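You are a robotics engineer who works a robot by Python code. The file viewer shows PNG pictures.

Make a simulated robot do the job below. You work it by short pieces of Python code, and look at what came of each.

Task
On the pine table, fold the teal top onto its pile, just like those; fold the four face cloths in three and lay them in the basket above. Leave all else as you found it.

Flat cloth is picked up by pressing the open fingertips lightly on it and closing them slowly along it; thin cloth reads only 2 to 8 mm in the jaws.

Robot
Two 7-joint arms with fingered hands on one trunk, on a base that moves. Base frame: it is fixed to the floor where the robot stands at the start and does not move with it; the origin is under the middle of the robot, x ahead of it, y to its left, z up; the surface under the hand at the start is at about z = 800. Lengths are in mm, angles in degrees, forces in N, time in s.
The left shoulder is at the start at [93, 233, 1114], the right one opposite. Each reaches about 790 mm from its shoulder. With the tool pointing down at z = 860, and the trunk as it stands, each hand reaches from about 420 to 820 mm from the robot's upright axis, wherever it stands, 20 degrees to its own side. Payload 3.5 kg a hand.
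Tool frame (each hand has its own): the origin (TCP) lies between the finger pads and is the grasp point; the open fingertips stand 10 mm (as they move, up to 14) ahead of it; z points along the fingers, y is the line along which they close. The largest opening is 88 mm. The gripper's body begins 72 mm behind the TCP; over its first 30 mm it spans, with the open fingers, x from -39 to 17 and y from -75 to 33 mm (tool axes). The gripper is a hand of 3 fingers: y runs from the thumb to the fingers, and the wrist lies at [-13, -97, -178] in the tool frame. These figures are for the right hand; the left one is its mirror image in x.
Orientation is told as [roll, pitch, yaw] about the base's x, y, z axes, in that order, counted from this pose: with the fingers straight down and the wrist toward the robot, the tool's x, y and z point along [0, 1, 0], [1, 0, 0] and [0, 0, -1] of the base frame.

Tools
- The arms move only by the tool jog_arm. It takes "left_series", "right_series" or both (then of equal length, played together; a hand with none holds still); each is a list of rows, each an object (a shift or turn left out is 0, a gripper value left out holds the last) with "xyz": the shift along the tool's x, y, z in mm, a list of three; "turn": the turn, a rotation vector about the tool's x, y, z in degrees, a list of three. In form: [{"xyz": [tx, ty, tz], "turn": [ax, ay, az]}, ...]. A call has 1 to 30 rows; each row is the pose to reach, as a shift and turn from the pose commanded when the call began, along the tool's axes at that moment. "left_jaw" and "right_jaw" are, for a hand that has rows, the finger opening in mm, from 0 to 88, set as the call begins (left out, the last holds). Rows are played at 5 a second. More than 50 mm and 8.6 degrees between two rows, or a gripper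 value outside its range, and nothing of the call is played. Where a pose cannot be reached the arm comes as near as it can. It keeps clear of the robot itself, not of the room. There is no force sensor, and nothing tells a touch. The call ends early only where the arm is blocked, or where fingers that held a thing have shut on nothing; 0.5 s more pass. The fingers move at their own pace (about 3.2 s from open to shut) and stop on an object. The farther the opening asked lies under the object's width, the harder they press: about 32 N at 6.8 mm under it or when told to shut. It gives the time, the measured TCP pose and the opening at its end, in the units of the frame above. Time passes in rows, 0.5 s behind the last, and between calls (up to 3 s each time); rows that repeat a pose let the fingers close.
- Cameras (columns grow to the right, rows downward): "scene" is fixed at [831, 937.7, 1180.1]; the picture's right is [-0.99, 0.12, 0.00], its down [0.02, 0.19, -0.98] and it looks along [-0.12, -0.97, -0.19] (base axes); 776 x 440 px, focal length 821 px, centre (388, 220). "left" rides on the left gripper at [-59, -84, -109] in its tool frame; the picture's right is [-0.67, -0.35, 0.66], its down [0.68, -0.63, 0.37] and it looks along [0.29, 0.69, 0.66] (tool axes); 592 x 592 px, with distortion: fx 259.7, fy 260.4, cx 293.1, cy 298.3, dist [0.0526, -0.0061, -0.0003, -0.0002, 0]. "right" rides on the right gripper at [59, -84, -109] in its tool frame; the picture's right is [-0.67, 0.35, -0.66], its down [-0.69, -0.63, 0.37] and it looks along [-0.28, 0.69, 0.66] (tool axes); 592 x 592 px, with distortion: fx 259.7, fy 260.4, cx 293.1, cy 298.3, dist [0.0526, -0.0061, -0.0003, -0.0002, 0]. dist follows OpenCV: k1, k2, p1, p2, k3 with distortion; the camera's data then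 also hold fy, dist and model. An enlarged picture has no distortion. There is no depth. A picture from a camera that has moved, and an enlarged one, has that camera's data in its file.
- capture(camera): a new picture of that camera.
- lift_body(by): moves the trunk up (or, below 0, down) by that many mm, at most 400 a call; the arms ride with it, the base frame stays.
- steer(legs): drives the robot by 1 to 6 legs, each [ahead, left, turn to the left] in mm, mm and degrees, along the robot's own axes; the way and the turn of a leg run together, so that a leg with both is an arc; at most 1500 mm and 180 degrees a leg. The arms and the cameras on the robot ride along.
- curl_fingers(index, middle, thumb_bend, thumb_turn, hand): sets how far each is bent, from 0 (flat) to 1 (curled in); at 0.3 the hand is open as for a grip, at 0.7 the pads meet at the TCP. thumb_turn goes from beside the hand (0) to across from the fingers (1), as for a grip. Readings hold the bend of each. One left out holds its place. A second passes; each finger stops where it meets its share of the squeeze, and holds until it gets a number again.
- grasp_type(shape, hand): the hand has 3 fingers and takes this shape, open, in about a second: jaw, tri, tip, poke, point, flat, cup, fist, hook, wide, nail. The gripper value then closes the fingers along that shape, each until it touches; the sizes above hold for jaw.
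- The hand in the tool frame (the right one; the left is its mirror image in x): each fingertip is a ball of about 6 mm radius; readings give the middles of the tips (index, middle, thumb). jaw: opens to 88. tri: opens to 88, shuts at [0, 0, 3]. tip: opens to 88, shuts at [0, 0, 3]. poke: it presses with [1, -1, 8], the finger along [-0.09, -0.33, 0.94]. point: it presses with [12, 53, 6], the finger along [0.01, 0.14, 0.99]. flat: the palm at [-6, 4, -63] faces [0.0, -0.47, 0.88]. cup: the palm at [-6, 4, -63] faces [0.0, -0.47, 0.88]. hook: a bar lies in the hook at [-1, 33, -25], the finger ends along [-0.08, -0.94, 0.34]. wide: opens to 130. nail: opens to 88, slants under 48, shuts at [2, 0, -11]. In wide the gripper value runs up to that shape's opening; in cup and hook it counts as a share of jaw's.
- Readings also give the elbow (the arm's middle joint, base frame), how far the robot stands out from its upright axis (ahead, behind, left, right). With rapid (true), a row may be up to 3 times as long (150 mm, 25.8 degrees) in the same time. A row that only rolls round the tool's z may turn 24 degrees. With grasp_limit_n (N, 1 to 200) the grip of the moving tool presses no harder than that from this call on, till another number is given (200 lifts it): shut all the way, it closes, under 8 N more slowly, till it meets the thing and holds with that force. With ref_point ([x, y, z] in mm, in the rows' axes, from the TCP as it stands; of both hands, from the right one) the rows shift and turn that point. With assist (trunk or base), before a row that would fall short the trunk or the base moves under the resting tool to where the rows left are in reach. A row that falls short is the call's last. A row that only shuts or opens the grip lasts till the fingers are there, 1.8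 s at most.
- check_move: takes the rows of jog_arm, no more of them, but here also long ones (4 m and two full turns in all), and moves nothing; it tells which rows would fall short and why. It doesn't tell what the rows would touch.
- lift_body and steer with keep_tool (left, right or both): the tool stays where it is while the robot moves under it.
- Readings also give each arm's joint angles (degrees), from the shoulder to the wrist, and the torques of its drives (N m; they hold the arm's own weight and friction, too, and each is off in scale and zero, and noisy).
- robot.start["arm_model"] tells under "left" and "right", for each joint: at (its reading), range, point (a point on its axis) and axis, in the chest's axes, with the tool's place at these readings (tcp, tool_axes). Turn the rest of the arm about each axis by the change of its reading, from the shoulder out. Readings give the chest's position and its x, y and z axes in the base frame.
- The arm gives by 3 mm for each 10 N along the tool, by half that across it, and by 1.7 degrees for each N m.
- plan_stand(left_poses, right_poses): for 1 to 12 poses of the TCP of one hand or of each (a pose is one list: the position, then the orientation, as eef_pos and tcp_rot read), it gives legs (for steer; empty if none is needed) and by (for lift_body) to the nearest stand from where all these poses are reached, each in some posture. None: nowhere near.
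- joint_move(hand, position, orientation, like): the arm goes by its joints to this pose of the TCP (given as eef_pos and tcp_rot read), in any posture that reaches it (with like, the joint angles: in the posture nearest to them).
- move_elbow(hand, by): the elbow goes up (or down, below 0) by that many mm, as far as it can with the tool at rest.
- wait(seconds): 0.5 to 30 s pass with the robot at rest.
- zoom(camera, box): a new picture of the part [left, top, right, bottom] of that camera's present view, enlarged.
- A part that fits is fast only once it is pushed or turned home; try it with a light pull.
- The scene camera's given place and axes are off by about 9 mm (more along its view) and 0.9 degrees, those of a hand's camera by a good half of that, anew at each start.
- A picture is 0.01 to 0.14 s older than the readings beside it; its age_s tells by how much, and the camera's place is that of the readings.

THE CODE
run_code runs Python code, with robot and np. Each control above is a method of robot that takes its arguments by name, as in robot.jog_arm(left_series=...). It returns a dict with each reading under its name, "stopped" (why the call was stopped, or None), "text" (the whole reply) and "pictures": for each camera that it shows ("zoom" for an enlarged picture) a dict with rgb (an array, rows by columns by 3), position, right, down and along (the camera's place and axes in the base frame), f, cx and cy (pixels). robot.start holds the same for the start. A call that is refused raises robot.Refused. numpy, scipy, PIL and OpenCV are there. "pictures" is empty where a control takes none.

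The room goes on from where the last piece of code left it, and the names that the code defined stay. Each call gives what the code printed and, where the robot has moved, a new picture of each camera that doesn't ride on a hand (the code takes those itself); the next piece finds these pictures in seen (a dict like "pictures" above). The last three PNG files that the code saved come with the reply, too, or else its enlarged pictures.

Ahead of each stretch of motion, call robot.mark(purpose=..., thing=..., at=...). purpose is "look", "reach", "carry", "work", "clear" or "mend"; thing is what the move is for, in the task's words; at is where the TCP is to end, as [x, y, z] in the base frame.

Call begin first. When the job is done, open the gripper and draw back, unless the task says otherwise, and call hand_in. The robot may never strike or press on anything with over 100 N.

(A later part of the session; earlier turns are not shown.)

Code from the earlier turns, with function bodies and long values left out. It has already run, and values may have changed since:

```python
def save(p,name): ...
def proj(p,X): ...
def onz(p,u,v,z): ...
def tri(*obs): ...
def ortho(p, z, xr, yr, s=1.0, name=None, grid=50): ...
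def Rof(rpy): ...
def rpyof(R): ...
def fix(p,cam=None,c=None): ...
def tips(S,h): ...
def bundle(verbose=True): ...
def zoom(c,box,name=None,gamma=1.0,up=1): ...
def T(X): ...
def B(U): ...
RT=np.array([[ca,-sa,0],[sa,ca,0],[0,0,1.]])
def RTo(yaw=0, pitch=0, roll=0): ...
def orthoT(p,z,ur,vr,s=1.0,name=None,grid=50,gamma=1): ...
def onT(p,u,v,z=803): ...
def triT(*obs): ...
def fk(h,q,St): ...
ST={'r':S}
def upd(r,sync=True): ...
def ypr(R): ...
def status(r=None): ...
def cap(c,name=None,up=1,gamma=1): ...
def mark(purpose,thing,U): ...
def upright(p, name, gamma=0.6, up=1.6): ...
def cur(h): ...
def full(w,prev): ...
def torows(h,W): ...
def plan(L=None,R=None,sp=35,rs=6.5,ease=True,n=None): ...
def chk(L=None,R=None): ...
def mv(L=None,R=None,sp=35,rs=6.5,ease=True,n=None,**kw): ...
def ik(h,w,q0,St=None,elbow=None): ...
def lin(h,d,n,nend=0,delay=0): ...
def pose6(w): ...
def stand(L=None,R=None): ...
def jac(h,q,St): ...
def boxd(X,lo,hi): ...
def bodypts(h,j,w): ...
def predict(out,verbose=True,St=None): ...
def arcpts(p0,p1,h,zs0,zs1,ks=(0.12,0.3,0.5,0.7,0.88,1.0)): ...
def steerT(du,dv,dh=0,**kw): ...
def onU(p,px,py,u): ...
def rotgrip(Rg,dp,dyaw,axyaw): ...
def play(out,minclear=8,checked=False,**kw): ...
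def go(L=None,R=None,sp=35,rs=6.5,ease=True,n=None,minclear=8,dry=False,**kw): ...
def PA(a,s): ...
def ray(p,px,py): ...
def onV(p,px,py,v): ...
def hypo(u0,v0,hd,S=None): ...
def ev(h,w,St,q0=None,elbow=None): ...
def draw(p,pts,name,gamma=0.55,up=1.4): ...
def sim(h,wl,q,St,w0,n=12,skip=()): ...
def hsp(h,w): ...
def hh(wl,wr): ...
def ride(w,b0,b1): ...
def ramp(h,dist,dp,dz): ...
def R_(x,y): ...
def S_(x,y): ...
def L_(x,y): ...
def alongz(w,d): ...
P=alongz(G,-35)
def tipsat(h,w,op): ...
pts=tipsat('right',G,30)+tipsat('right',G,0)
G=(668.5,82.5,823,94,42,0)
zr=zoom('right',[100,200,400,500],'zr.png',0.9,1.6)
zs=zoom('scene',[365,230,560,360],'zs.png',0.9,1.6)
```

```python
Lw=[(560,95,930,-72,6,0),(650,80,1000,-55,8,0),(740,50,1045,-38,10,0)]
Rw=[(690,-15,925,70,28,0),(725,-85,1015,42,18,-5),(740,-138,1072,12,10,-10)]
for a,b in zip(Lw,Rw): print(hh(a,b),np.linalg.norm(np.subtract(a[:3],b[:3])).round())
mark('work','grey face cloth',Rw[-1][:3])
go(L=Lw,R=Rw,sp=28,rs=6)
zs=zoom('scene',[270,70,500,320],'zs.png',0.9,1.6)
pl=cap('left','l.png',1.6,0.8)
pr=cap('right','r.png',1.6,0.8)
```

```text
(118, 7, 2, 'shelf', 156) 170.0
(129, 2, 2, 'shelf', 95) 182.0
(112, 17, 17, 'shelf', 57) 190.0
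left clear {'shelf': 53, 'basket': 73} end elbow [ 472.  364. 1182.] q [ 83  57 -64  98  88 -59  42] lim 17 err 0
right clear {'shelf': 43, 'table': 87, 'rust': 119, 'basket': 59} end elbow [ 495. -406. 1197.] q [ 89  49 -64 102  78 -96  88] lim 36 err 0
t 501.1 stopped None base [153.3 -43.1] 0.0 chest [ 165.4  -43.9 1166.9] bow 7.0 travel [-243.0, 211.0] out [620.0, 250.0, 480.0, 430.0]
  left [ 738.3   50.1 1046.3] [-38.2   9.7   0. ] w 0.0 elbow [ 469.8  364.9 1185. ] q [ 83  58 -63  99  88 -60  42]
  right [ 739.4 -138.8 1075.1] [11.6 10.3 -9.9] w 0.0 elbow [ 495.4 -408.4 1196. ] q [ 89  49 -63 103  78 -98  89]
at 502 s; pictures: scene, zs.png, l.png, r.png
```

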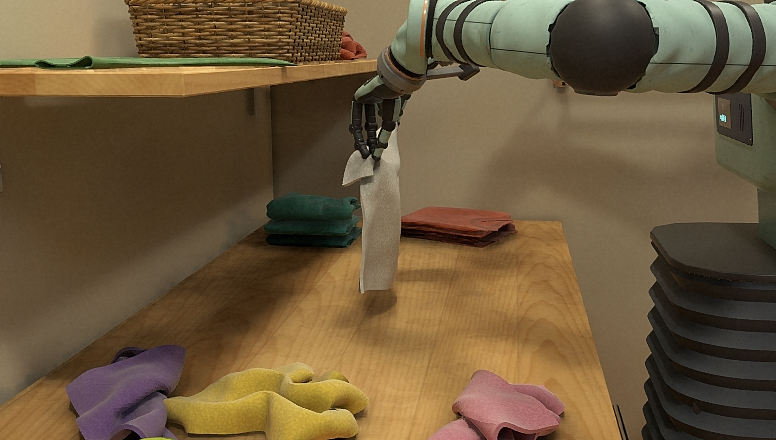

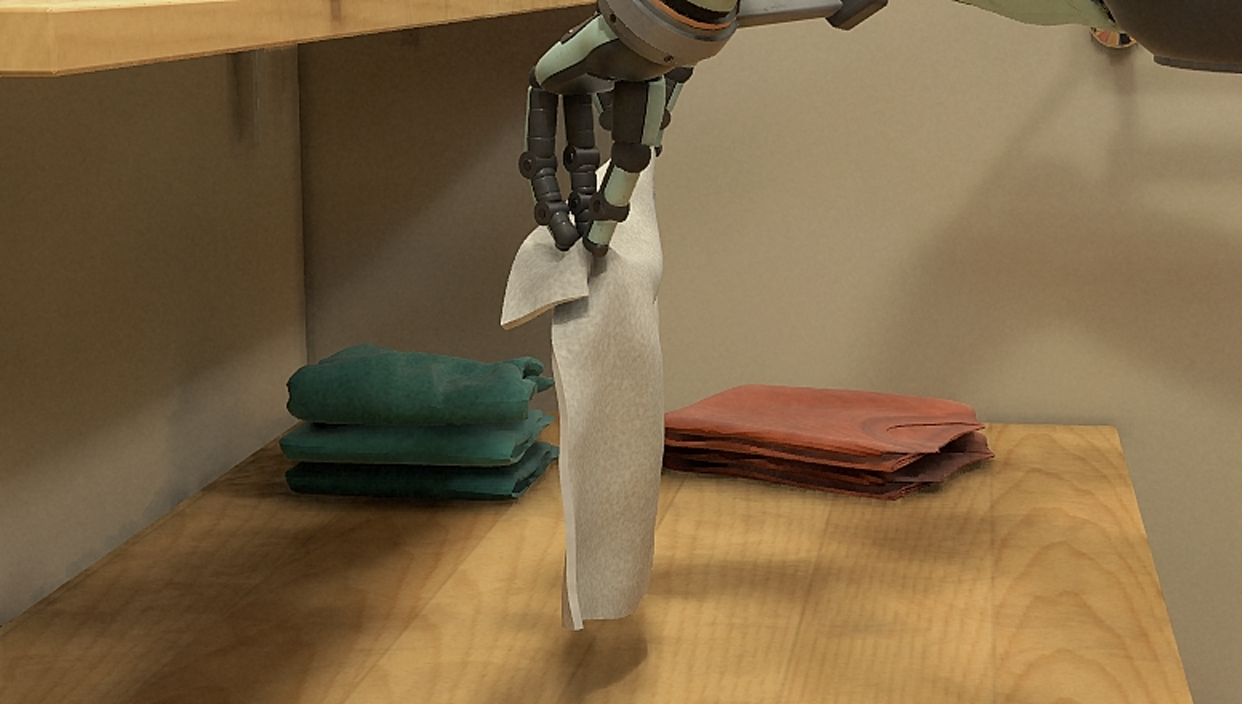

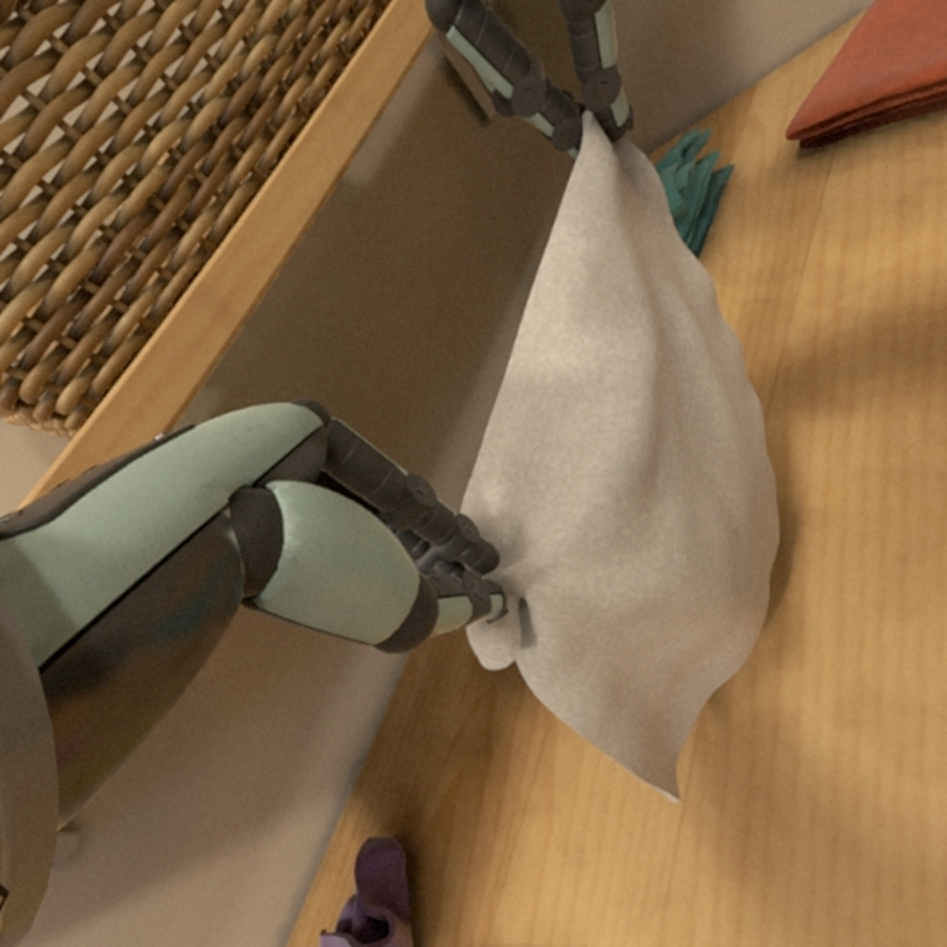

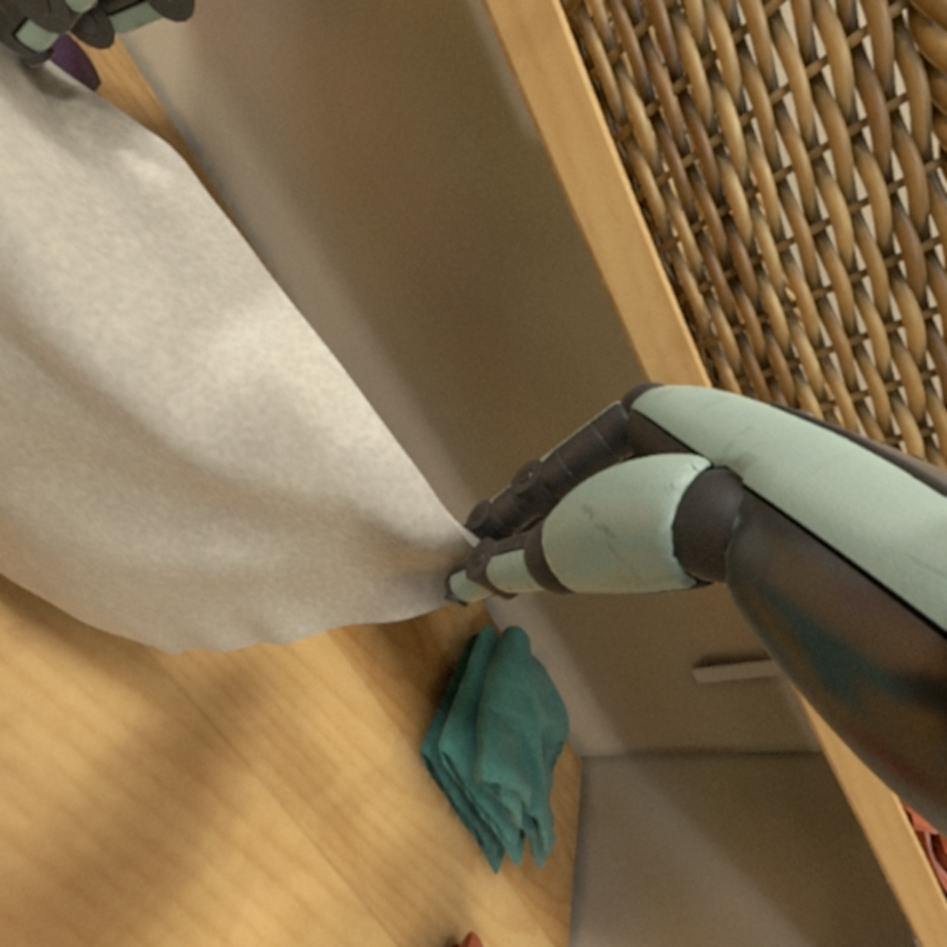

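```python
print('B',triT((zs,575/1.6,628/1.6),(pl,678/1.6,800/1.6)))
print('A',onV(zs,503/1.6,323/1.6,90))
z3=zoom('scene',[330,240,430,320],'z3.png',0.9,1.4)
z4=zoom('left',[300,180,560,540],'z4.png',1.0,1.5)
print(triT((pl,777/1.6,520/1.6),(pr,170/1.6,652/1.6)))
```

```text
B (array([730.6, 109.3, 863.8]), [0.2, 0.2])
A [ 767.5   90.  1004.4]
(array([ 826.5, -182.6,  575.6]), [20.4, 20.4])
at 504 s; pictures: z3.png, z4.png
```

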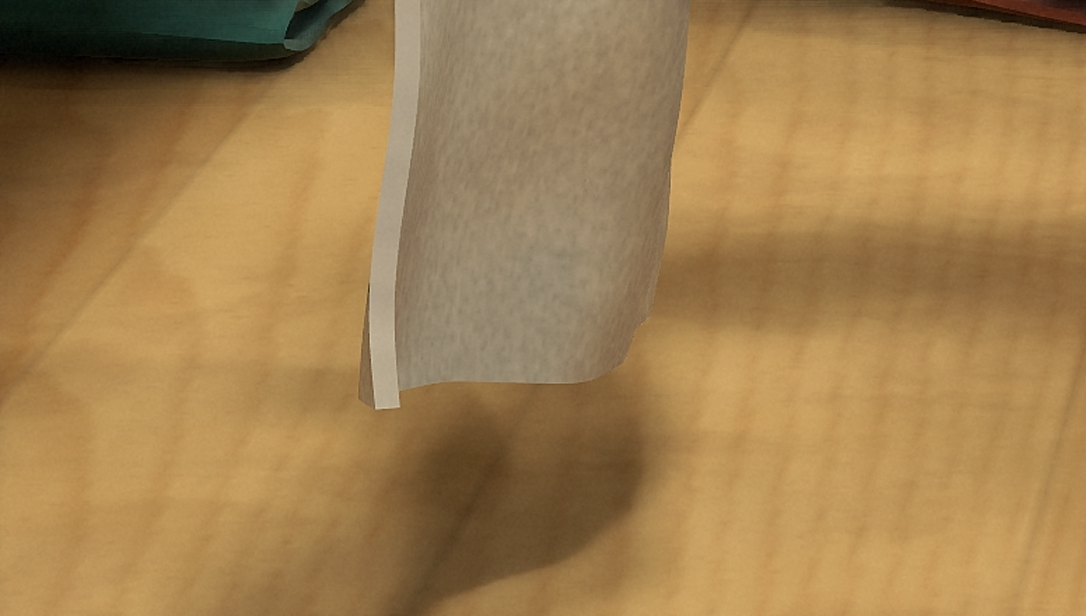

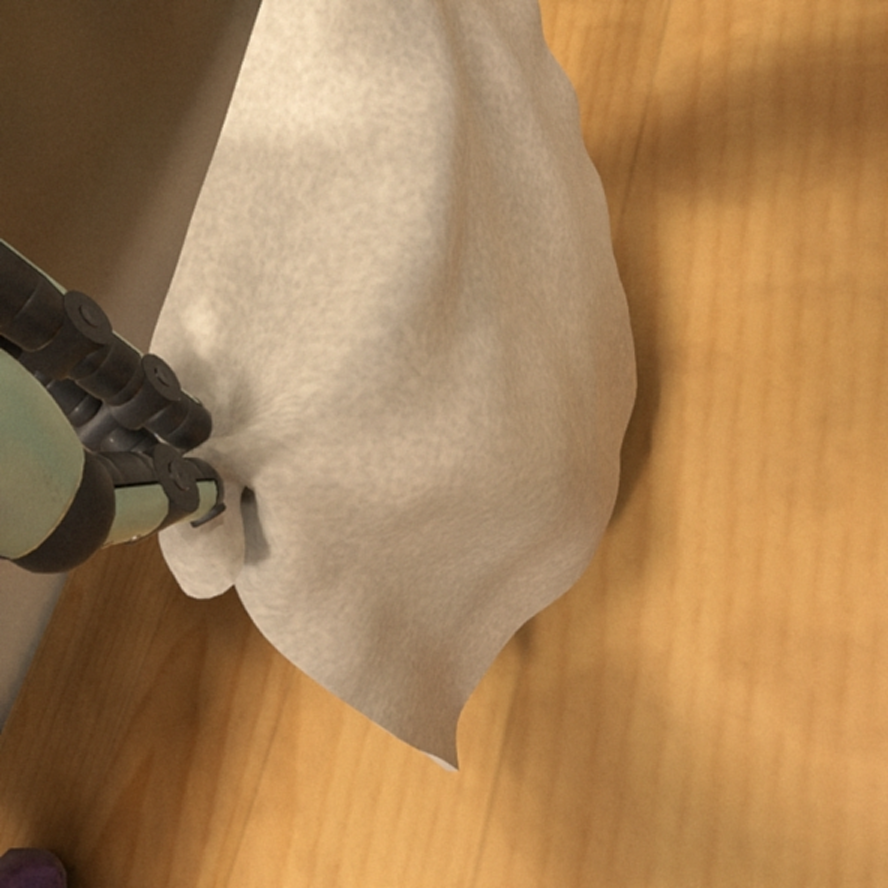

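```python
for v in (-20,-50,-80,-110): print(onV(z3,360/1.4,400/1.4,v), onV(z3,650/1.4,318/1.4,v))
print(onT(z3,430/1.4,600/1.4,800),onT(z3,650/1.4,470/1.4,800),onT(z3,470/1.4,420/1.4,800))
a=np.array(onT(pl,678/1.6,800/1.6,864));print(a)
for px in ((715,290),(760,400),(777,520),(768,610),(745,665),(715,695),(685,745)):
    print(px,onU(pl,px[0]/1.6,px[1]/1.6,715),onU(pl,px[0]/1.6,px[1]/1.6,730))
for px in ((330,630),(170,652),(80,625),(0,575)):
    print(px,onU(pr,px[0]/1.6,px[1]/1.6,715),onU(pr,px[0]/1.6,px[1]/1.6,730))
```

```text
[771.9 -20.  825. ] [715.3 -20.  844. ]
[777.6 -50.  815.8] [719.5 -50.  835.3]
[783.3 -80.  806.7] [723.8 -80.  826.7]
[ 789.1 -110.   797.5] [ 728. -110.  818.]
[750.4  23.7 800. ] [721.3 -63.2 800. ] [762.6 -91.4 800. ]
[730.8 109.3 864. ]
(715, 290) [ 715.  -123.6  984.3] [ 730.  -152.7  960. ]
(760, 400) [ 715.  -109.3  908.6] [ 730.  -136.2  872.5]
(777, 520) [715.  -59.4 849.1] [730.  -78.6 803.8]
(768, 610) [715.   -5.2 836.9] [730.  -16.  789.7]
(745, 665) [715.   32.1 855.5] [730.   27.2 811.1]
(715, 695) [715.   54.3 885.4] [730.   52.8 845.7]
(685, 745) [715.   80.7 906.6] [730.   83.3 870.2]
(330, 630) [ 715.  -136.9 1021.1] [ 730.  -146.1  999.1]
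(170, 652) [ 715.  -125.   921.1] [ 730.  -132.1  882.1]
(80, 625) [715.  -95.8 871.5] [730.  -98.  824.2]
(0, 575) [715.  -56.2 845.4] [730.  -51.7 793.6]
at 504 s; pictures: none, as the robot has not moved
```

```python
Lw=[(752,56,1030,-35,10,0)]
Rw=[(752,-150,1100,2,10,-16)]
print(hh(Lw[0],Rw[0]))
go(L=Lw,R=Rw,sp=12)
zs=zoom('scene',[270,70,500,320],'zs.png',0.9,1.6)
pl=cap('left','l.png',1.6,0.8)
pr=cap('right','r.png',1.6,0.8)
```

```text
(102, 17, 17, 'shelf', 40)
left clear {'shelf': 51, 'basket': 72} end elbow [ 474.  361. 1173.] q [ 82  56 -64  96  84 -58  44] lim 46 err 0
right clear {'shelf': 29, 'basket': 41} end elbow [ 506. -377. 1221.] q [  96   45  -67   95   84 -111   98] lim 42 err 0
t 505.2 stopped None base [153.3 -43.1] 0.0 chest [ 165.6  -43.4 1166.9] bow 7.0 travel [-243.0, 211.0] out [630.0, 250.0, 470.0, 400.0]
  left [ 750.3   54.3 1032.4] [-35.1   9.9  -0.4] w 0.0 elbow [ 471.5  362.3 1177. ] q [ 82  57 -64  97  85 -59  45]
  right [ 751.1 -149.5 1101.8] [  1.7  10.  -15.8] w 0.0 elbow [ 505.  -378.8 1225. ] q [  96   45  -67   96   85 -112   99]
at 507 s; pictures: scene, zs.png, l.png, r.png
```

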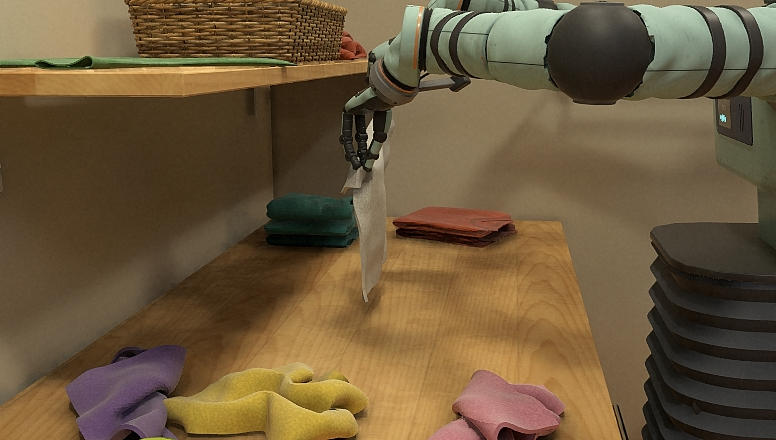

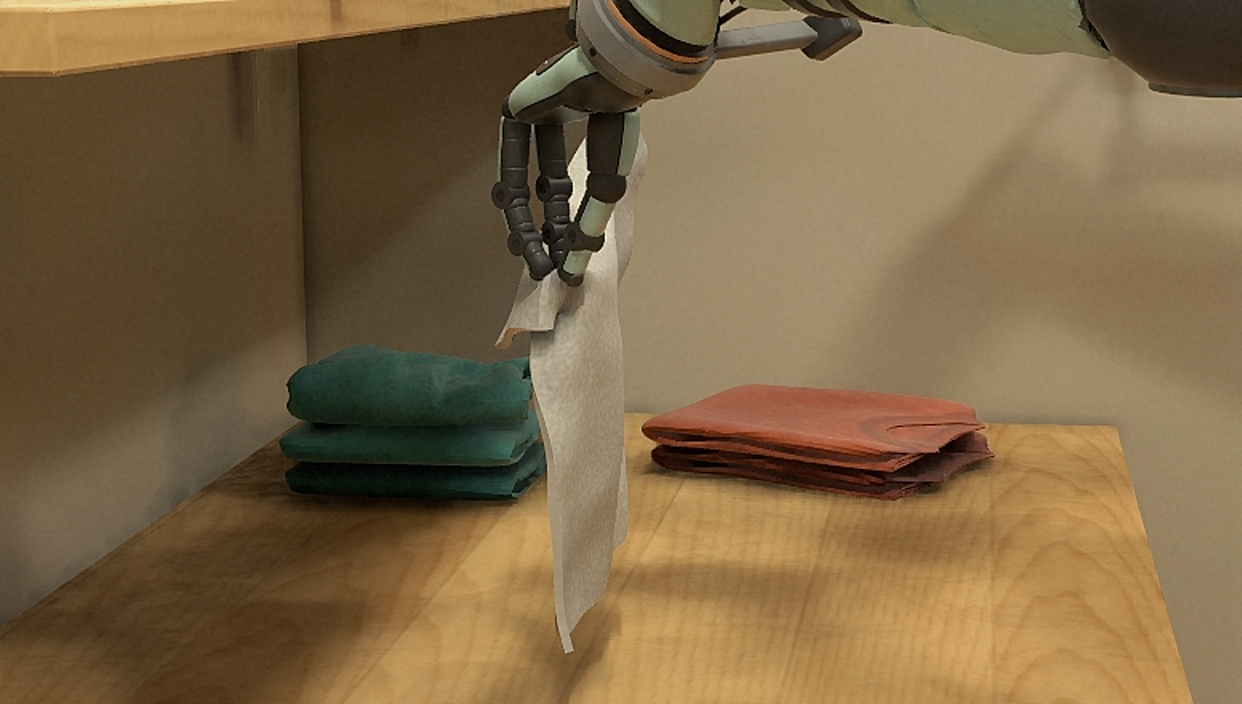

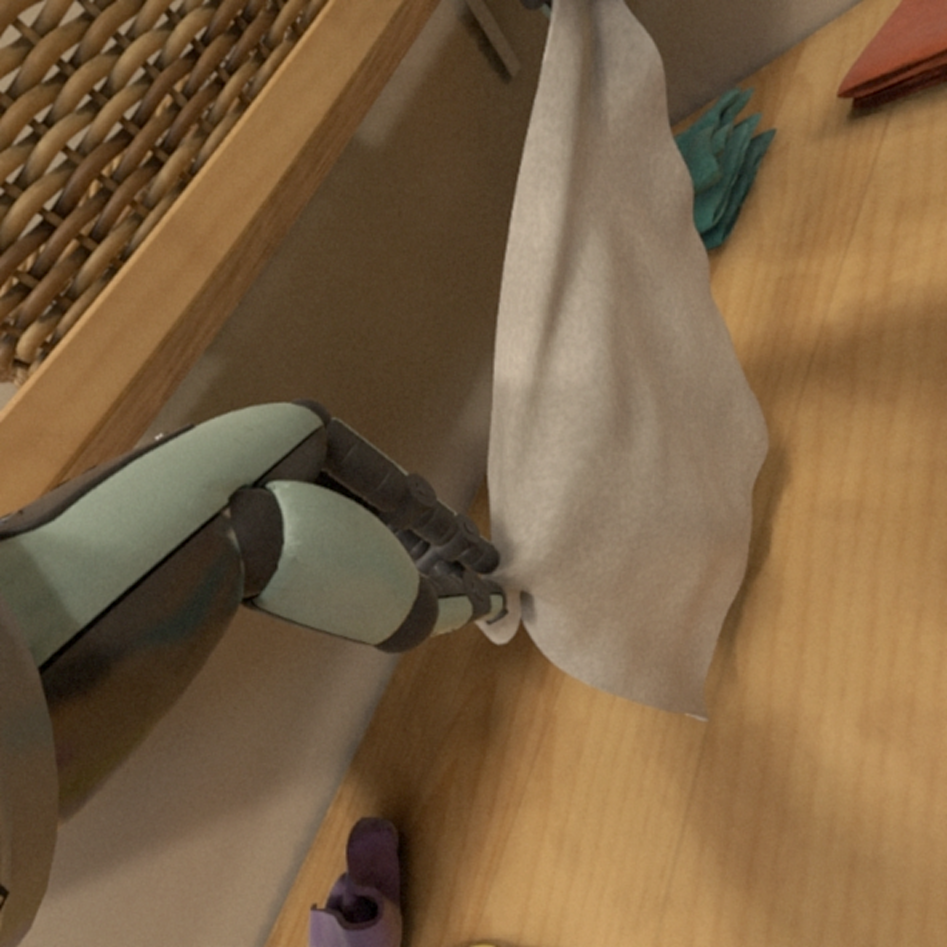

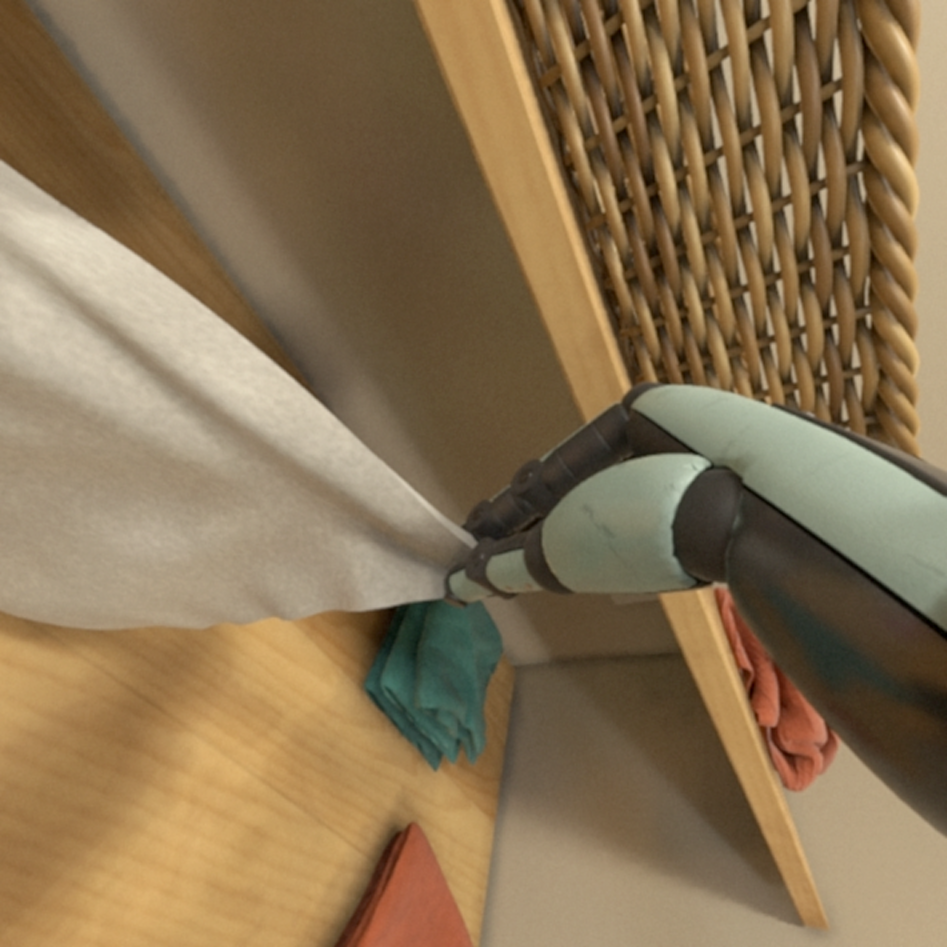

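```python
print('B',triT((zs,569/1.6,652/1.6),(pl,705/1.6,718/1.6)))
print('C?',triT((zs,625/1.6,540/1.6),(pl,767/1.6,435/1.6)))
print('mid?',triT((zs,603/1.6,597/1.6),(pl,745/1.6,580/1.6)))
z3=zoom('scene',[325,230,425,330],'z3.png',0.9,1.4)
z4=zoom('left',[380,180,540,470],'z4.png',1.0,1.5)
```

```text
B (array([740.5,  68.8, 839.1]), [0.0, 0.0])
C? (array([ 742.5, -111.1,  850.1]), [2.5, 2.5])
mid? (array([736.9, -13.1, 843.9]), [0.1, 0.1])
at 507 s; pictures: z3.png, z4.png
```

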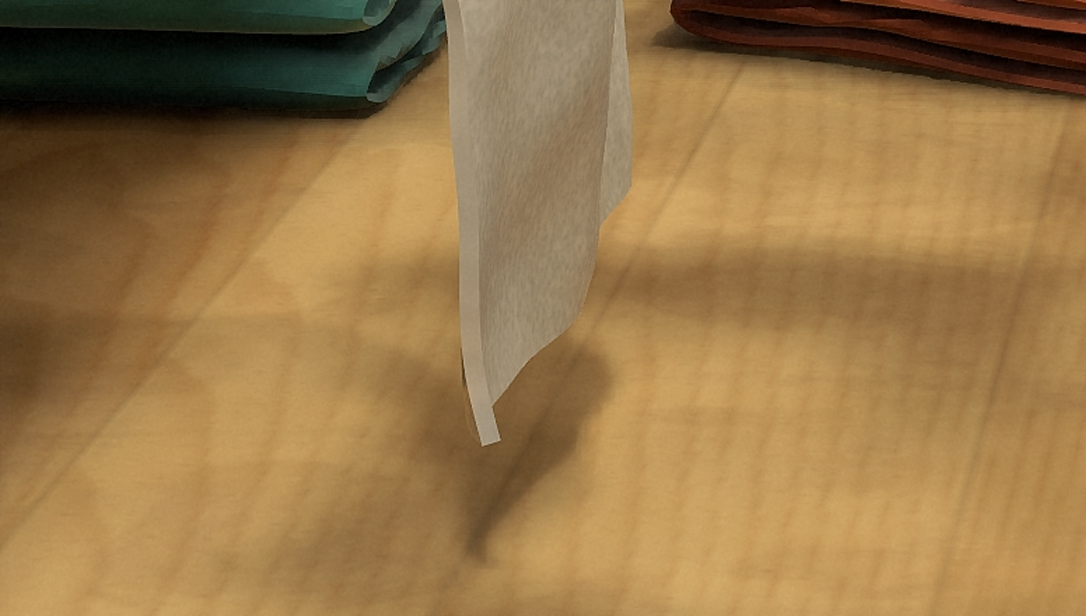

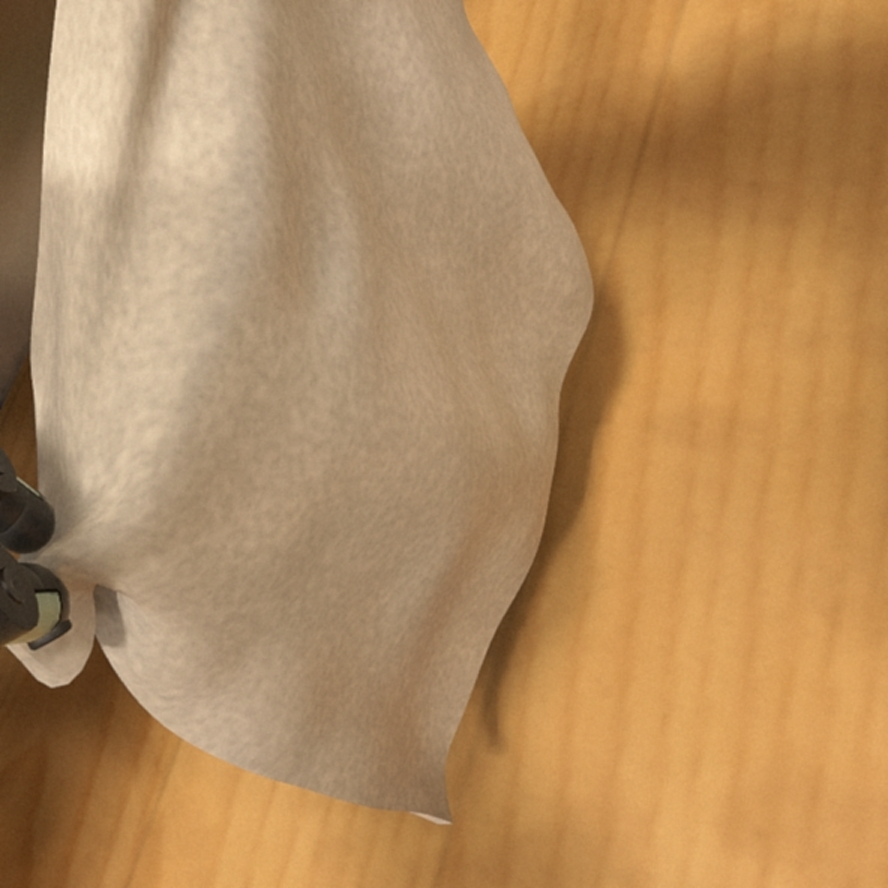

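```python
Rw=[(762,-150,1066,2,12,-16),(725,-150,1030,2,16,-16),(660,-150,975,2,20,-14),(595,-150,917,2,18,-12),(555,-150,882,2,8,-10),(585,-150,868,2,-5,-8),(620,-150,832,2,-14,-6)]
Lw=[(762,56,1000,-35,10,0),(725,56,965,-35,10,0),(660,56,910,-35,10,0),(597,56,856,-35,8,0),(562,56,830,-35,5,0),(563,56,827,-35,2,0),(566,56,826,-35,0,0)]
print([hh(a,b)[0] for a,b in zip(Lw,Rw)])
mark('work','grey face cloth',Rw[-1][:3])
go(L=Lw,R=Rw,sp=[20,20,22,22,18,14,14],rs=5)
zs=zoom('scene',[330,230,560,370],'zs.png',0.9,1.6)
pl=cap('left','l.png',1.6,0.8)
pr=cap('right','r.png',1.6,0.8)
```

```text
[99, 96, 98, 100, 101, 112, 102]
left clear {'shelf': 55, 'table': 71, 'pink': 110, 'basket': 78} end elbow [ 416.  394. 1054.] q [ 53  55 -71 124  49 -68  73] lim 17 err 0
right clear {'shelf': 21, 'table': 66, 'basket': 36} end elbow [ 478. -412. 1086.] q [ 69  44 -76 106  76 -96 105] lim 10 err 0
t 512.5 stopped None base [153.3 -43.1] 0.0 chest [ 164.5  -43.8 1167. ] bow 7.0 travel [-243.0, 211.0] out [520.0, 250.0, 500.0, 430.0]
  left [563.7  56.  827.7] [-35.    0.3  -0.1] w 0.0 elbow [ 413.8  395.3 1058. ] q [ 53  56 -71 125  48 -68  74]
  right [ 619.4 -149.2  834.5] [  1.9 -13.7  -5.9] w 0.0 elbow [ 477.3 -414.3 1085. ] q [ 69  44 -76 107  76 -97 106]
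at 512 s; pictures: scene, zs.png, l.png, r.png
```

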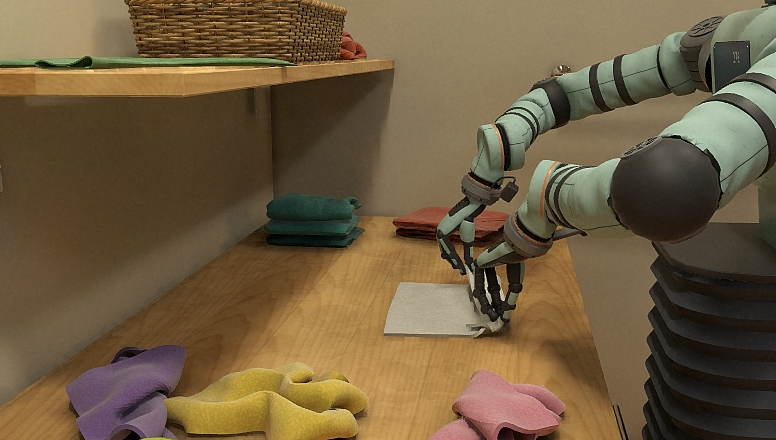

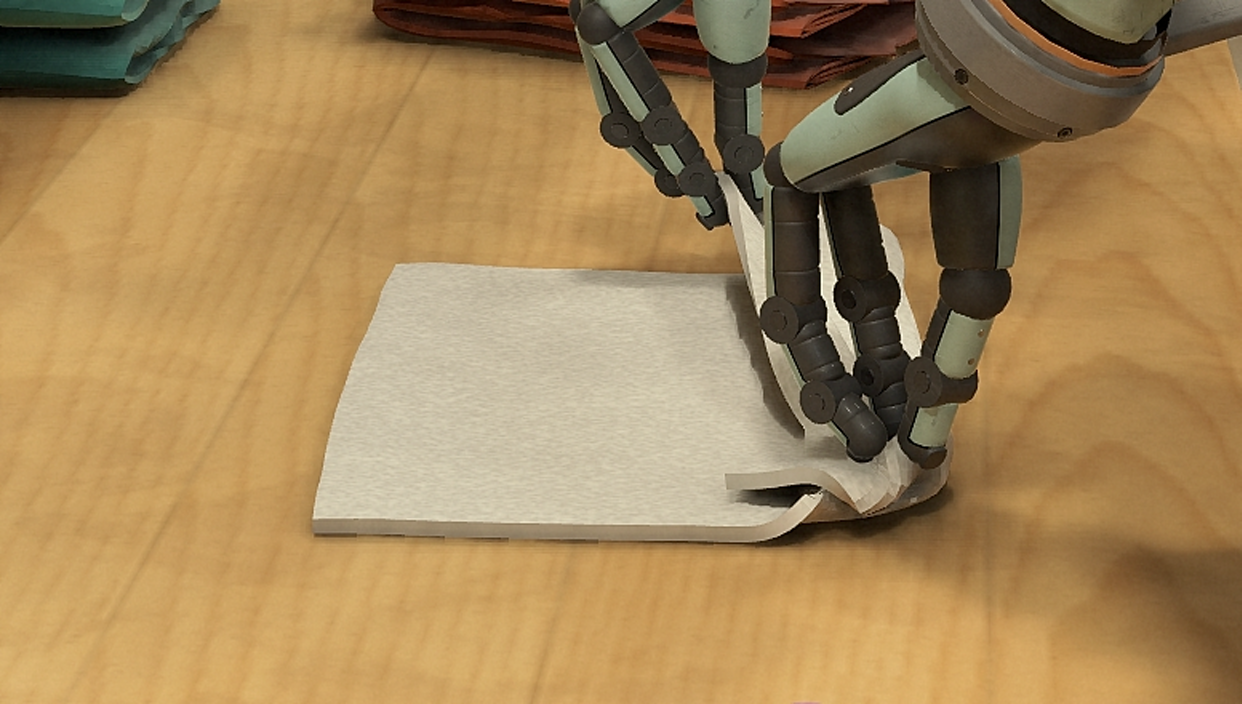

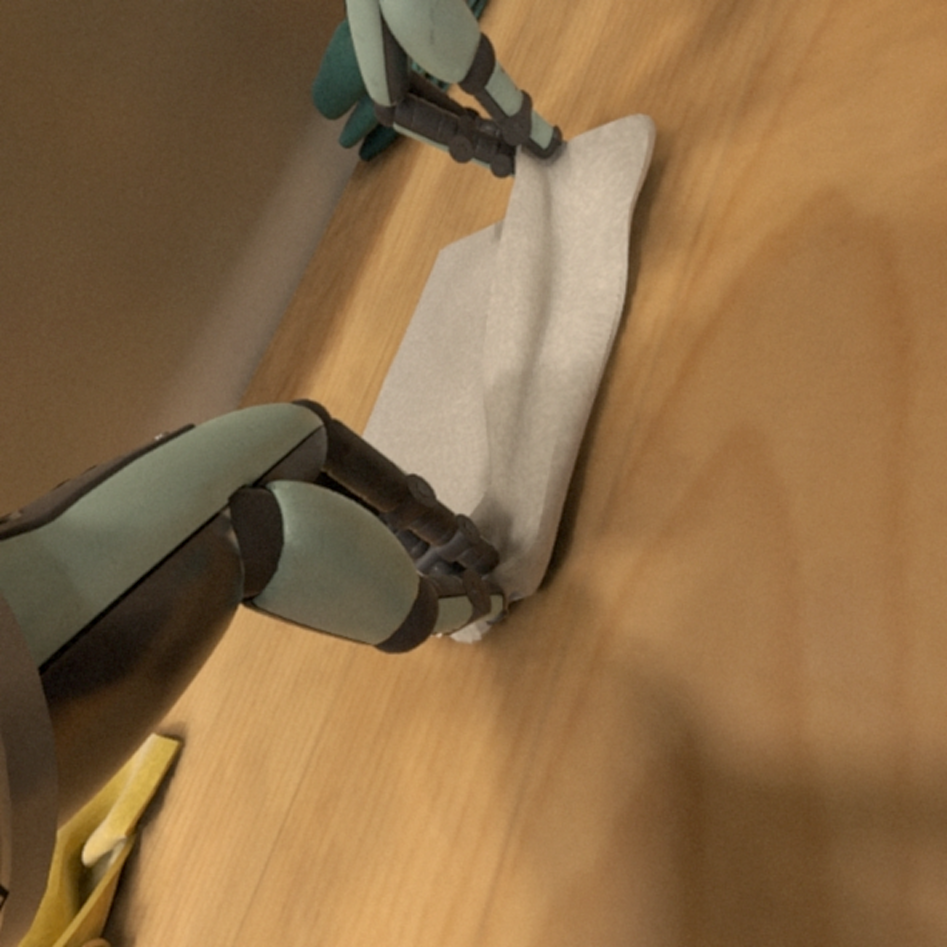

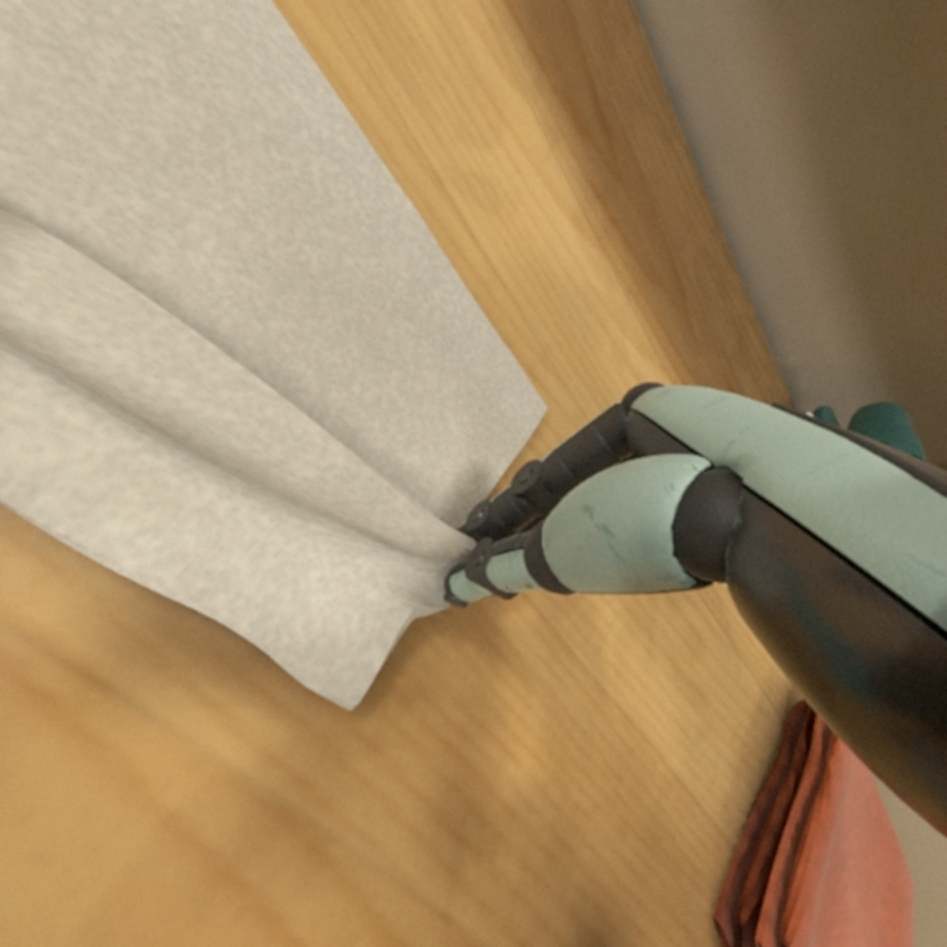

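```python
print('B',onT(zs,314/1.6,520/1.6,804),'C',onT(zs,395/1.6,264/1.6,804),onT(pr,547/1.6,408/1.6,804),onT(pl,441/1.6,250/1.6,804))
print('A',onT(zs,725/1.6,476/1.6,818))
print('crease R',triT((pr,352/1.6,709/1.6),(pl,650/1.6,118/1.6)))
z3=zoom('scene',[450,300,530,350],'z3.png',0.9,1.4)
orthoT(pr,810,(500,780),(-200,120),3,'o2.png',gamma=1.0)
orthoT(pl,810,(500,780),(-200,120),3,'o1.png',gamma=1.0)
```

```text
B [712.   95.9 804. ] C [ 723.8 -153.   804. ] [ 726.4 -151.7  804. ] [ 727.1 -154.5  804. ]
A [603.2  83.6 818. ]
crease R (array([ 562.1, -153.8,  818.5]), [0.4, 0.4])
at 512 s; pictures: z3.png, o2.png, o1.png
```

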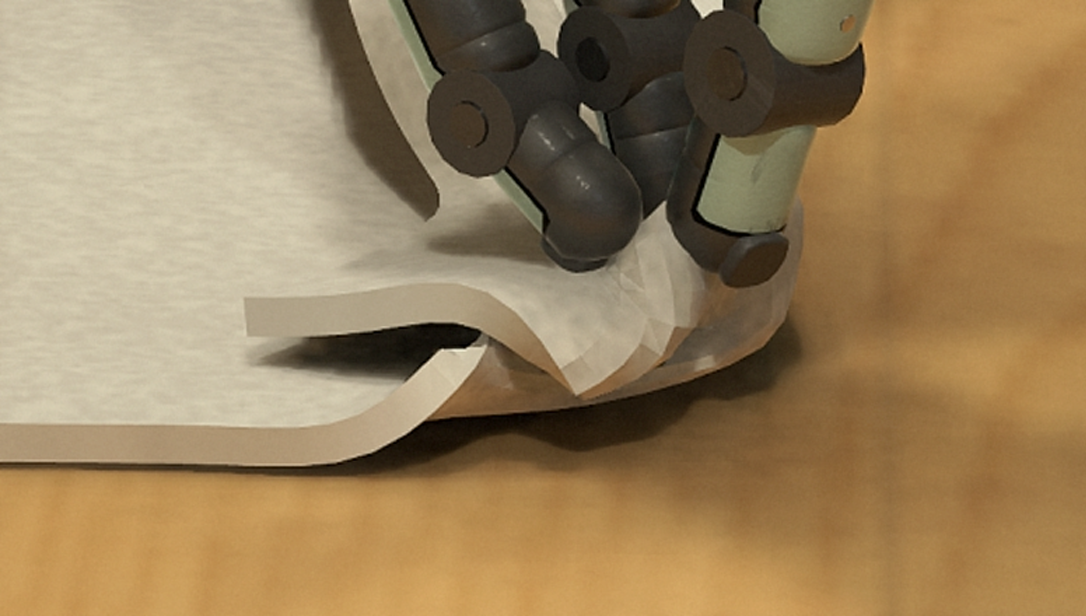

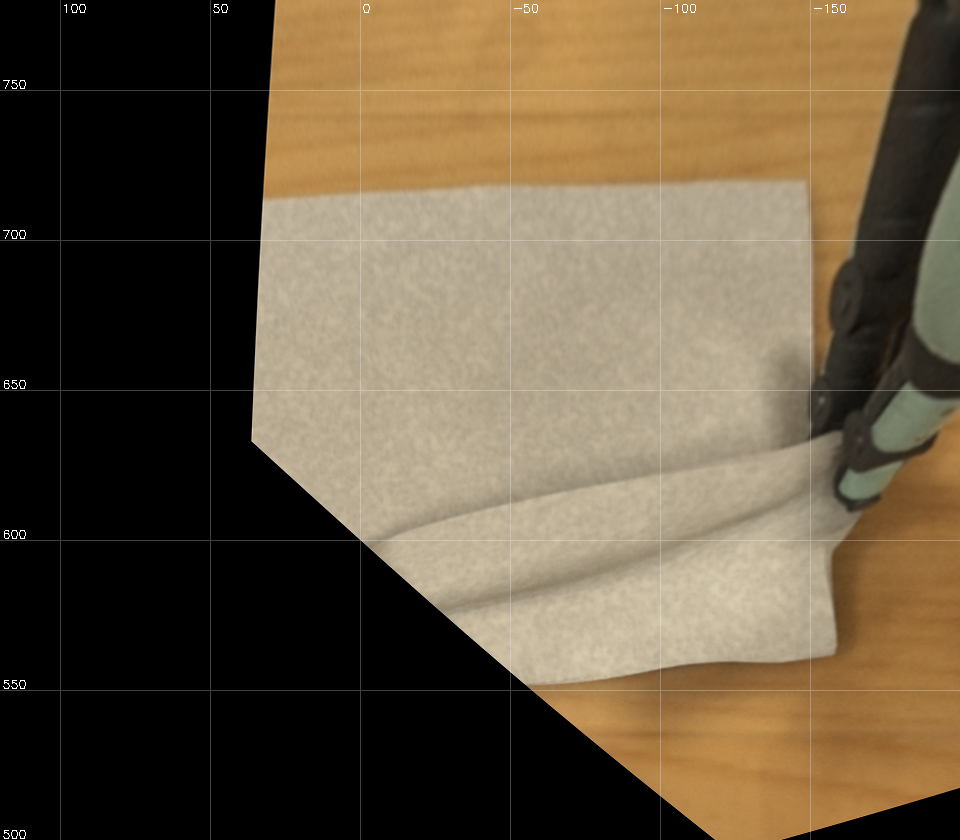

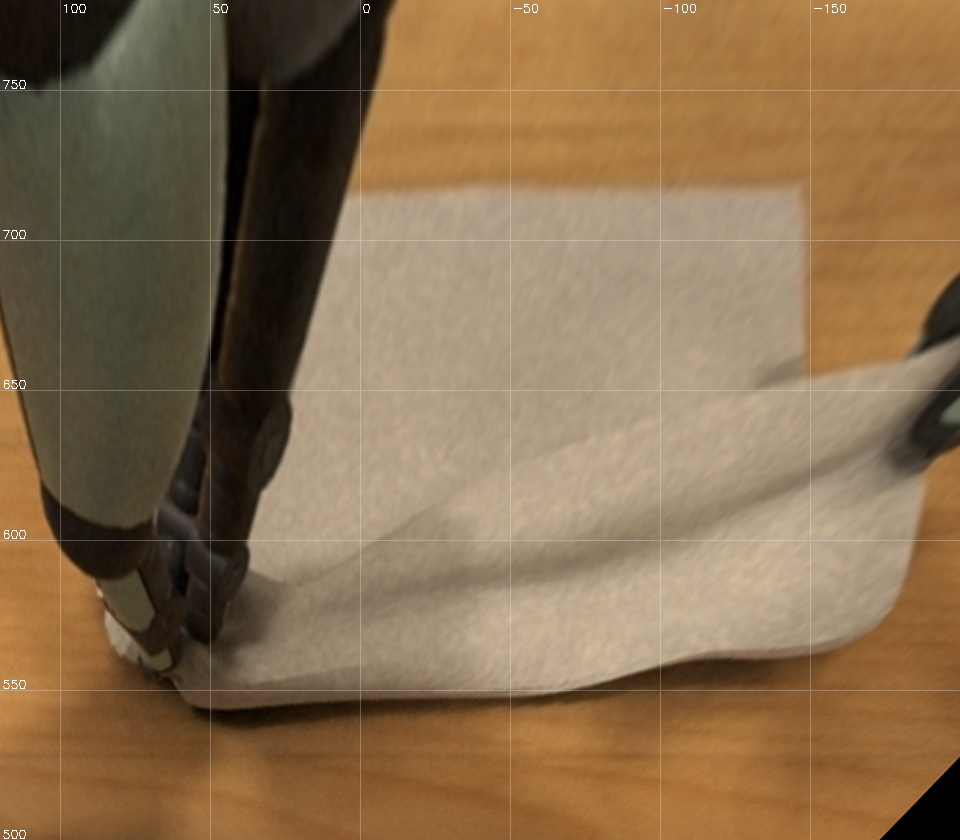

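```python
go(L=[(577,65,825,-30,0,0)],R=[(621,-145,825,2,-16,-4)],sp=8,quiet=True)
mark('clear','grey face cloth',(660,-135,905))
play({'left':lin('left',[0,0,0],4),'right':lin('right',[3,0,0],4)},lj=28,rj=26,quiet=True)
go(L=[(582,66,855,-28,2,0),(640,75,910,-10,10,0)],R=[(630,-148,850,2,-12,-3),(660,-135,910,8,10,0)],sp=20,lj=45,rj=45)
zs=zoom('scene',[360,250,540,360],'zs.png',0.9,1.6)
pl=cap('left');pr=cap('right')
orthoT(pr,810,(500,780),(-200,120),3,'o2.png',gamma=1.0)
orthoT(pl,810,(500,780),(-200,120),3,'o1.png',gamma=1.0)
```

```text
left clear {'table': 70, 'pink': 112} end elbow [ 415.  394. 1055.] q [ 53  55 -71 122  49 -70  78] lim 21 err 0
right clear {'table': 57} end elbow [ 476. -410. 1078.] q [ 68  43 -75 103  76 -94 103] lim 39 err 0
left clear {'table': 83} end elbow [ 434.  384. 1074.] q [ 58  54 -63 124  51 -90 101] lim 16 err 0
right clear {'table': 69} end elbow [ 464. -442. 1096.] q [ 67  50 -71 118  52 -89 107] lim 26 err 0
t 518.0 stopped None base [153.3 -43.1] 0.0 chest [ 165.2  -44.1 1165.9] bow 7.1 travel [-243.0, 211.0] out [560.0, 250.0, 490.0, 460.0]
  left [638.3  75.  912. ] [-10.2   9.7   0.1] w 43.2 elbow [ 434.2  385.3 1079. ] q [ 59  55 -63 125  52 -90 102]
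  right [ 659.3 -134.4  912.2] [ 7.7 10.2  0.2] w 43.2 elbow [ 465.3 -442.5 1099. ] q [ 68  50 -71 119  53 -91 109]
at 518 s; pictures: scene, zs.png, o2.png, o1.png
```

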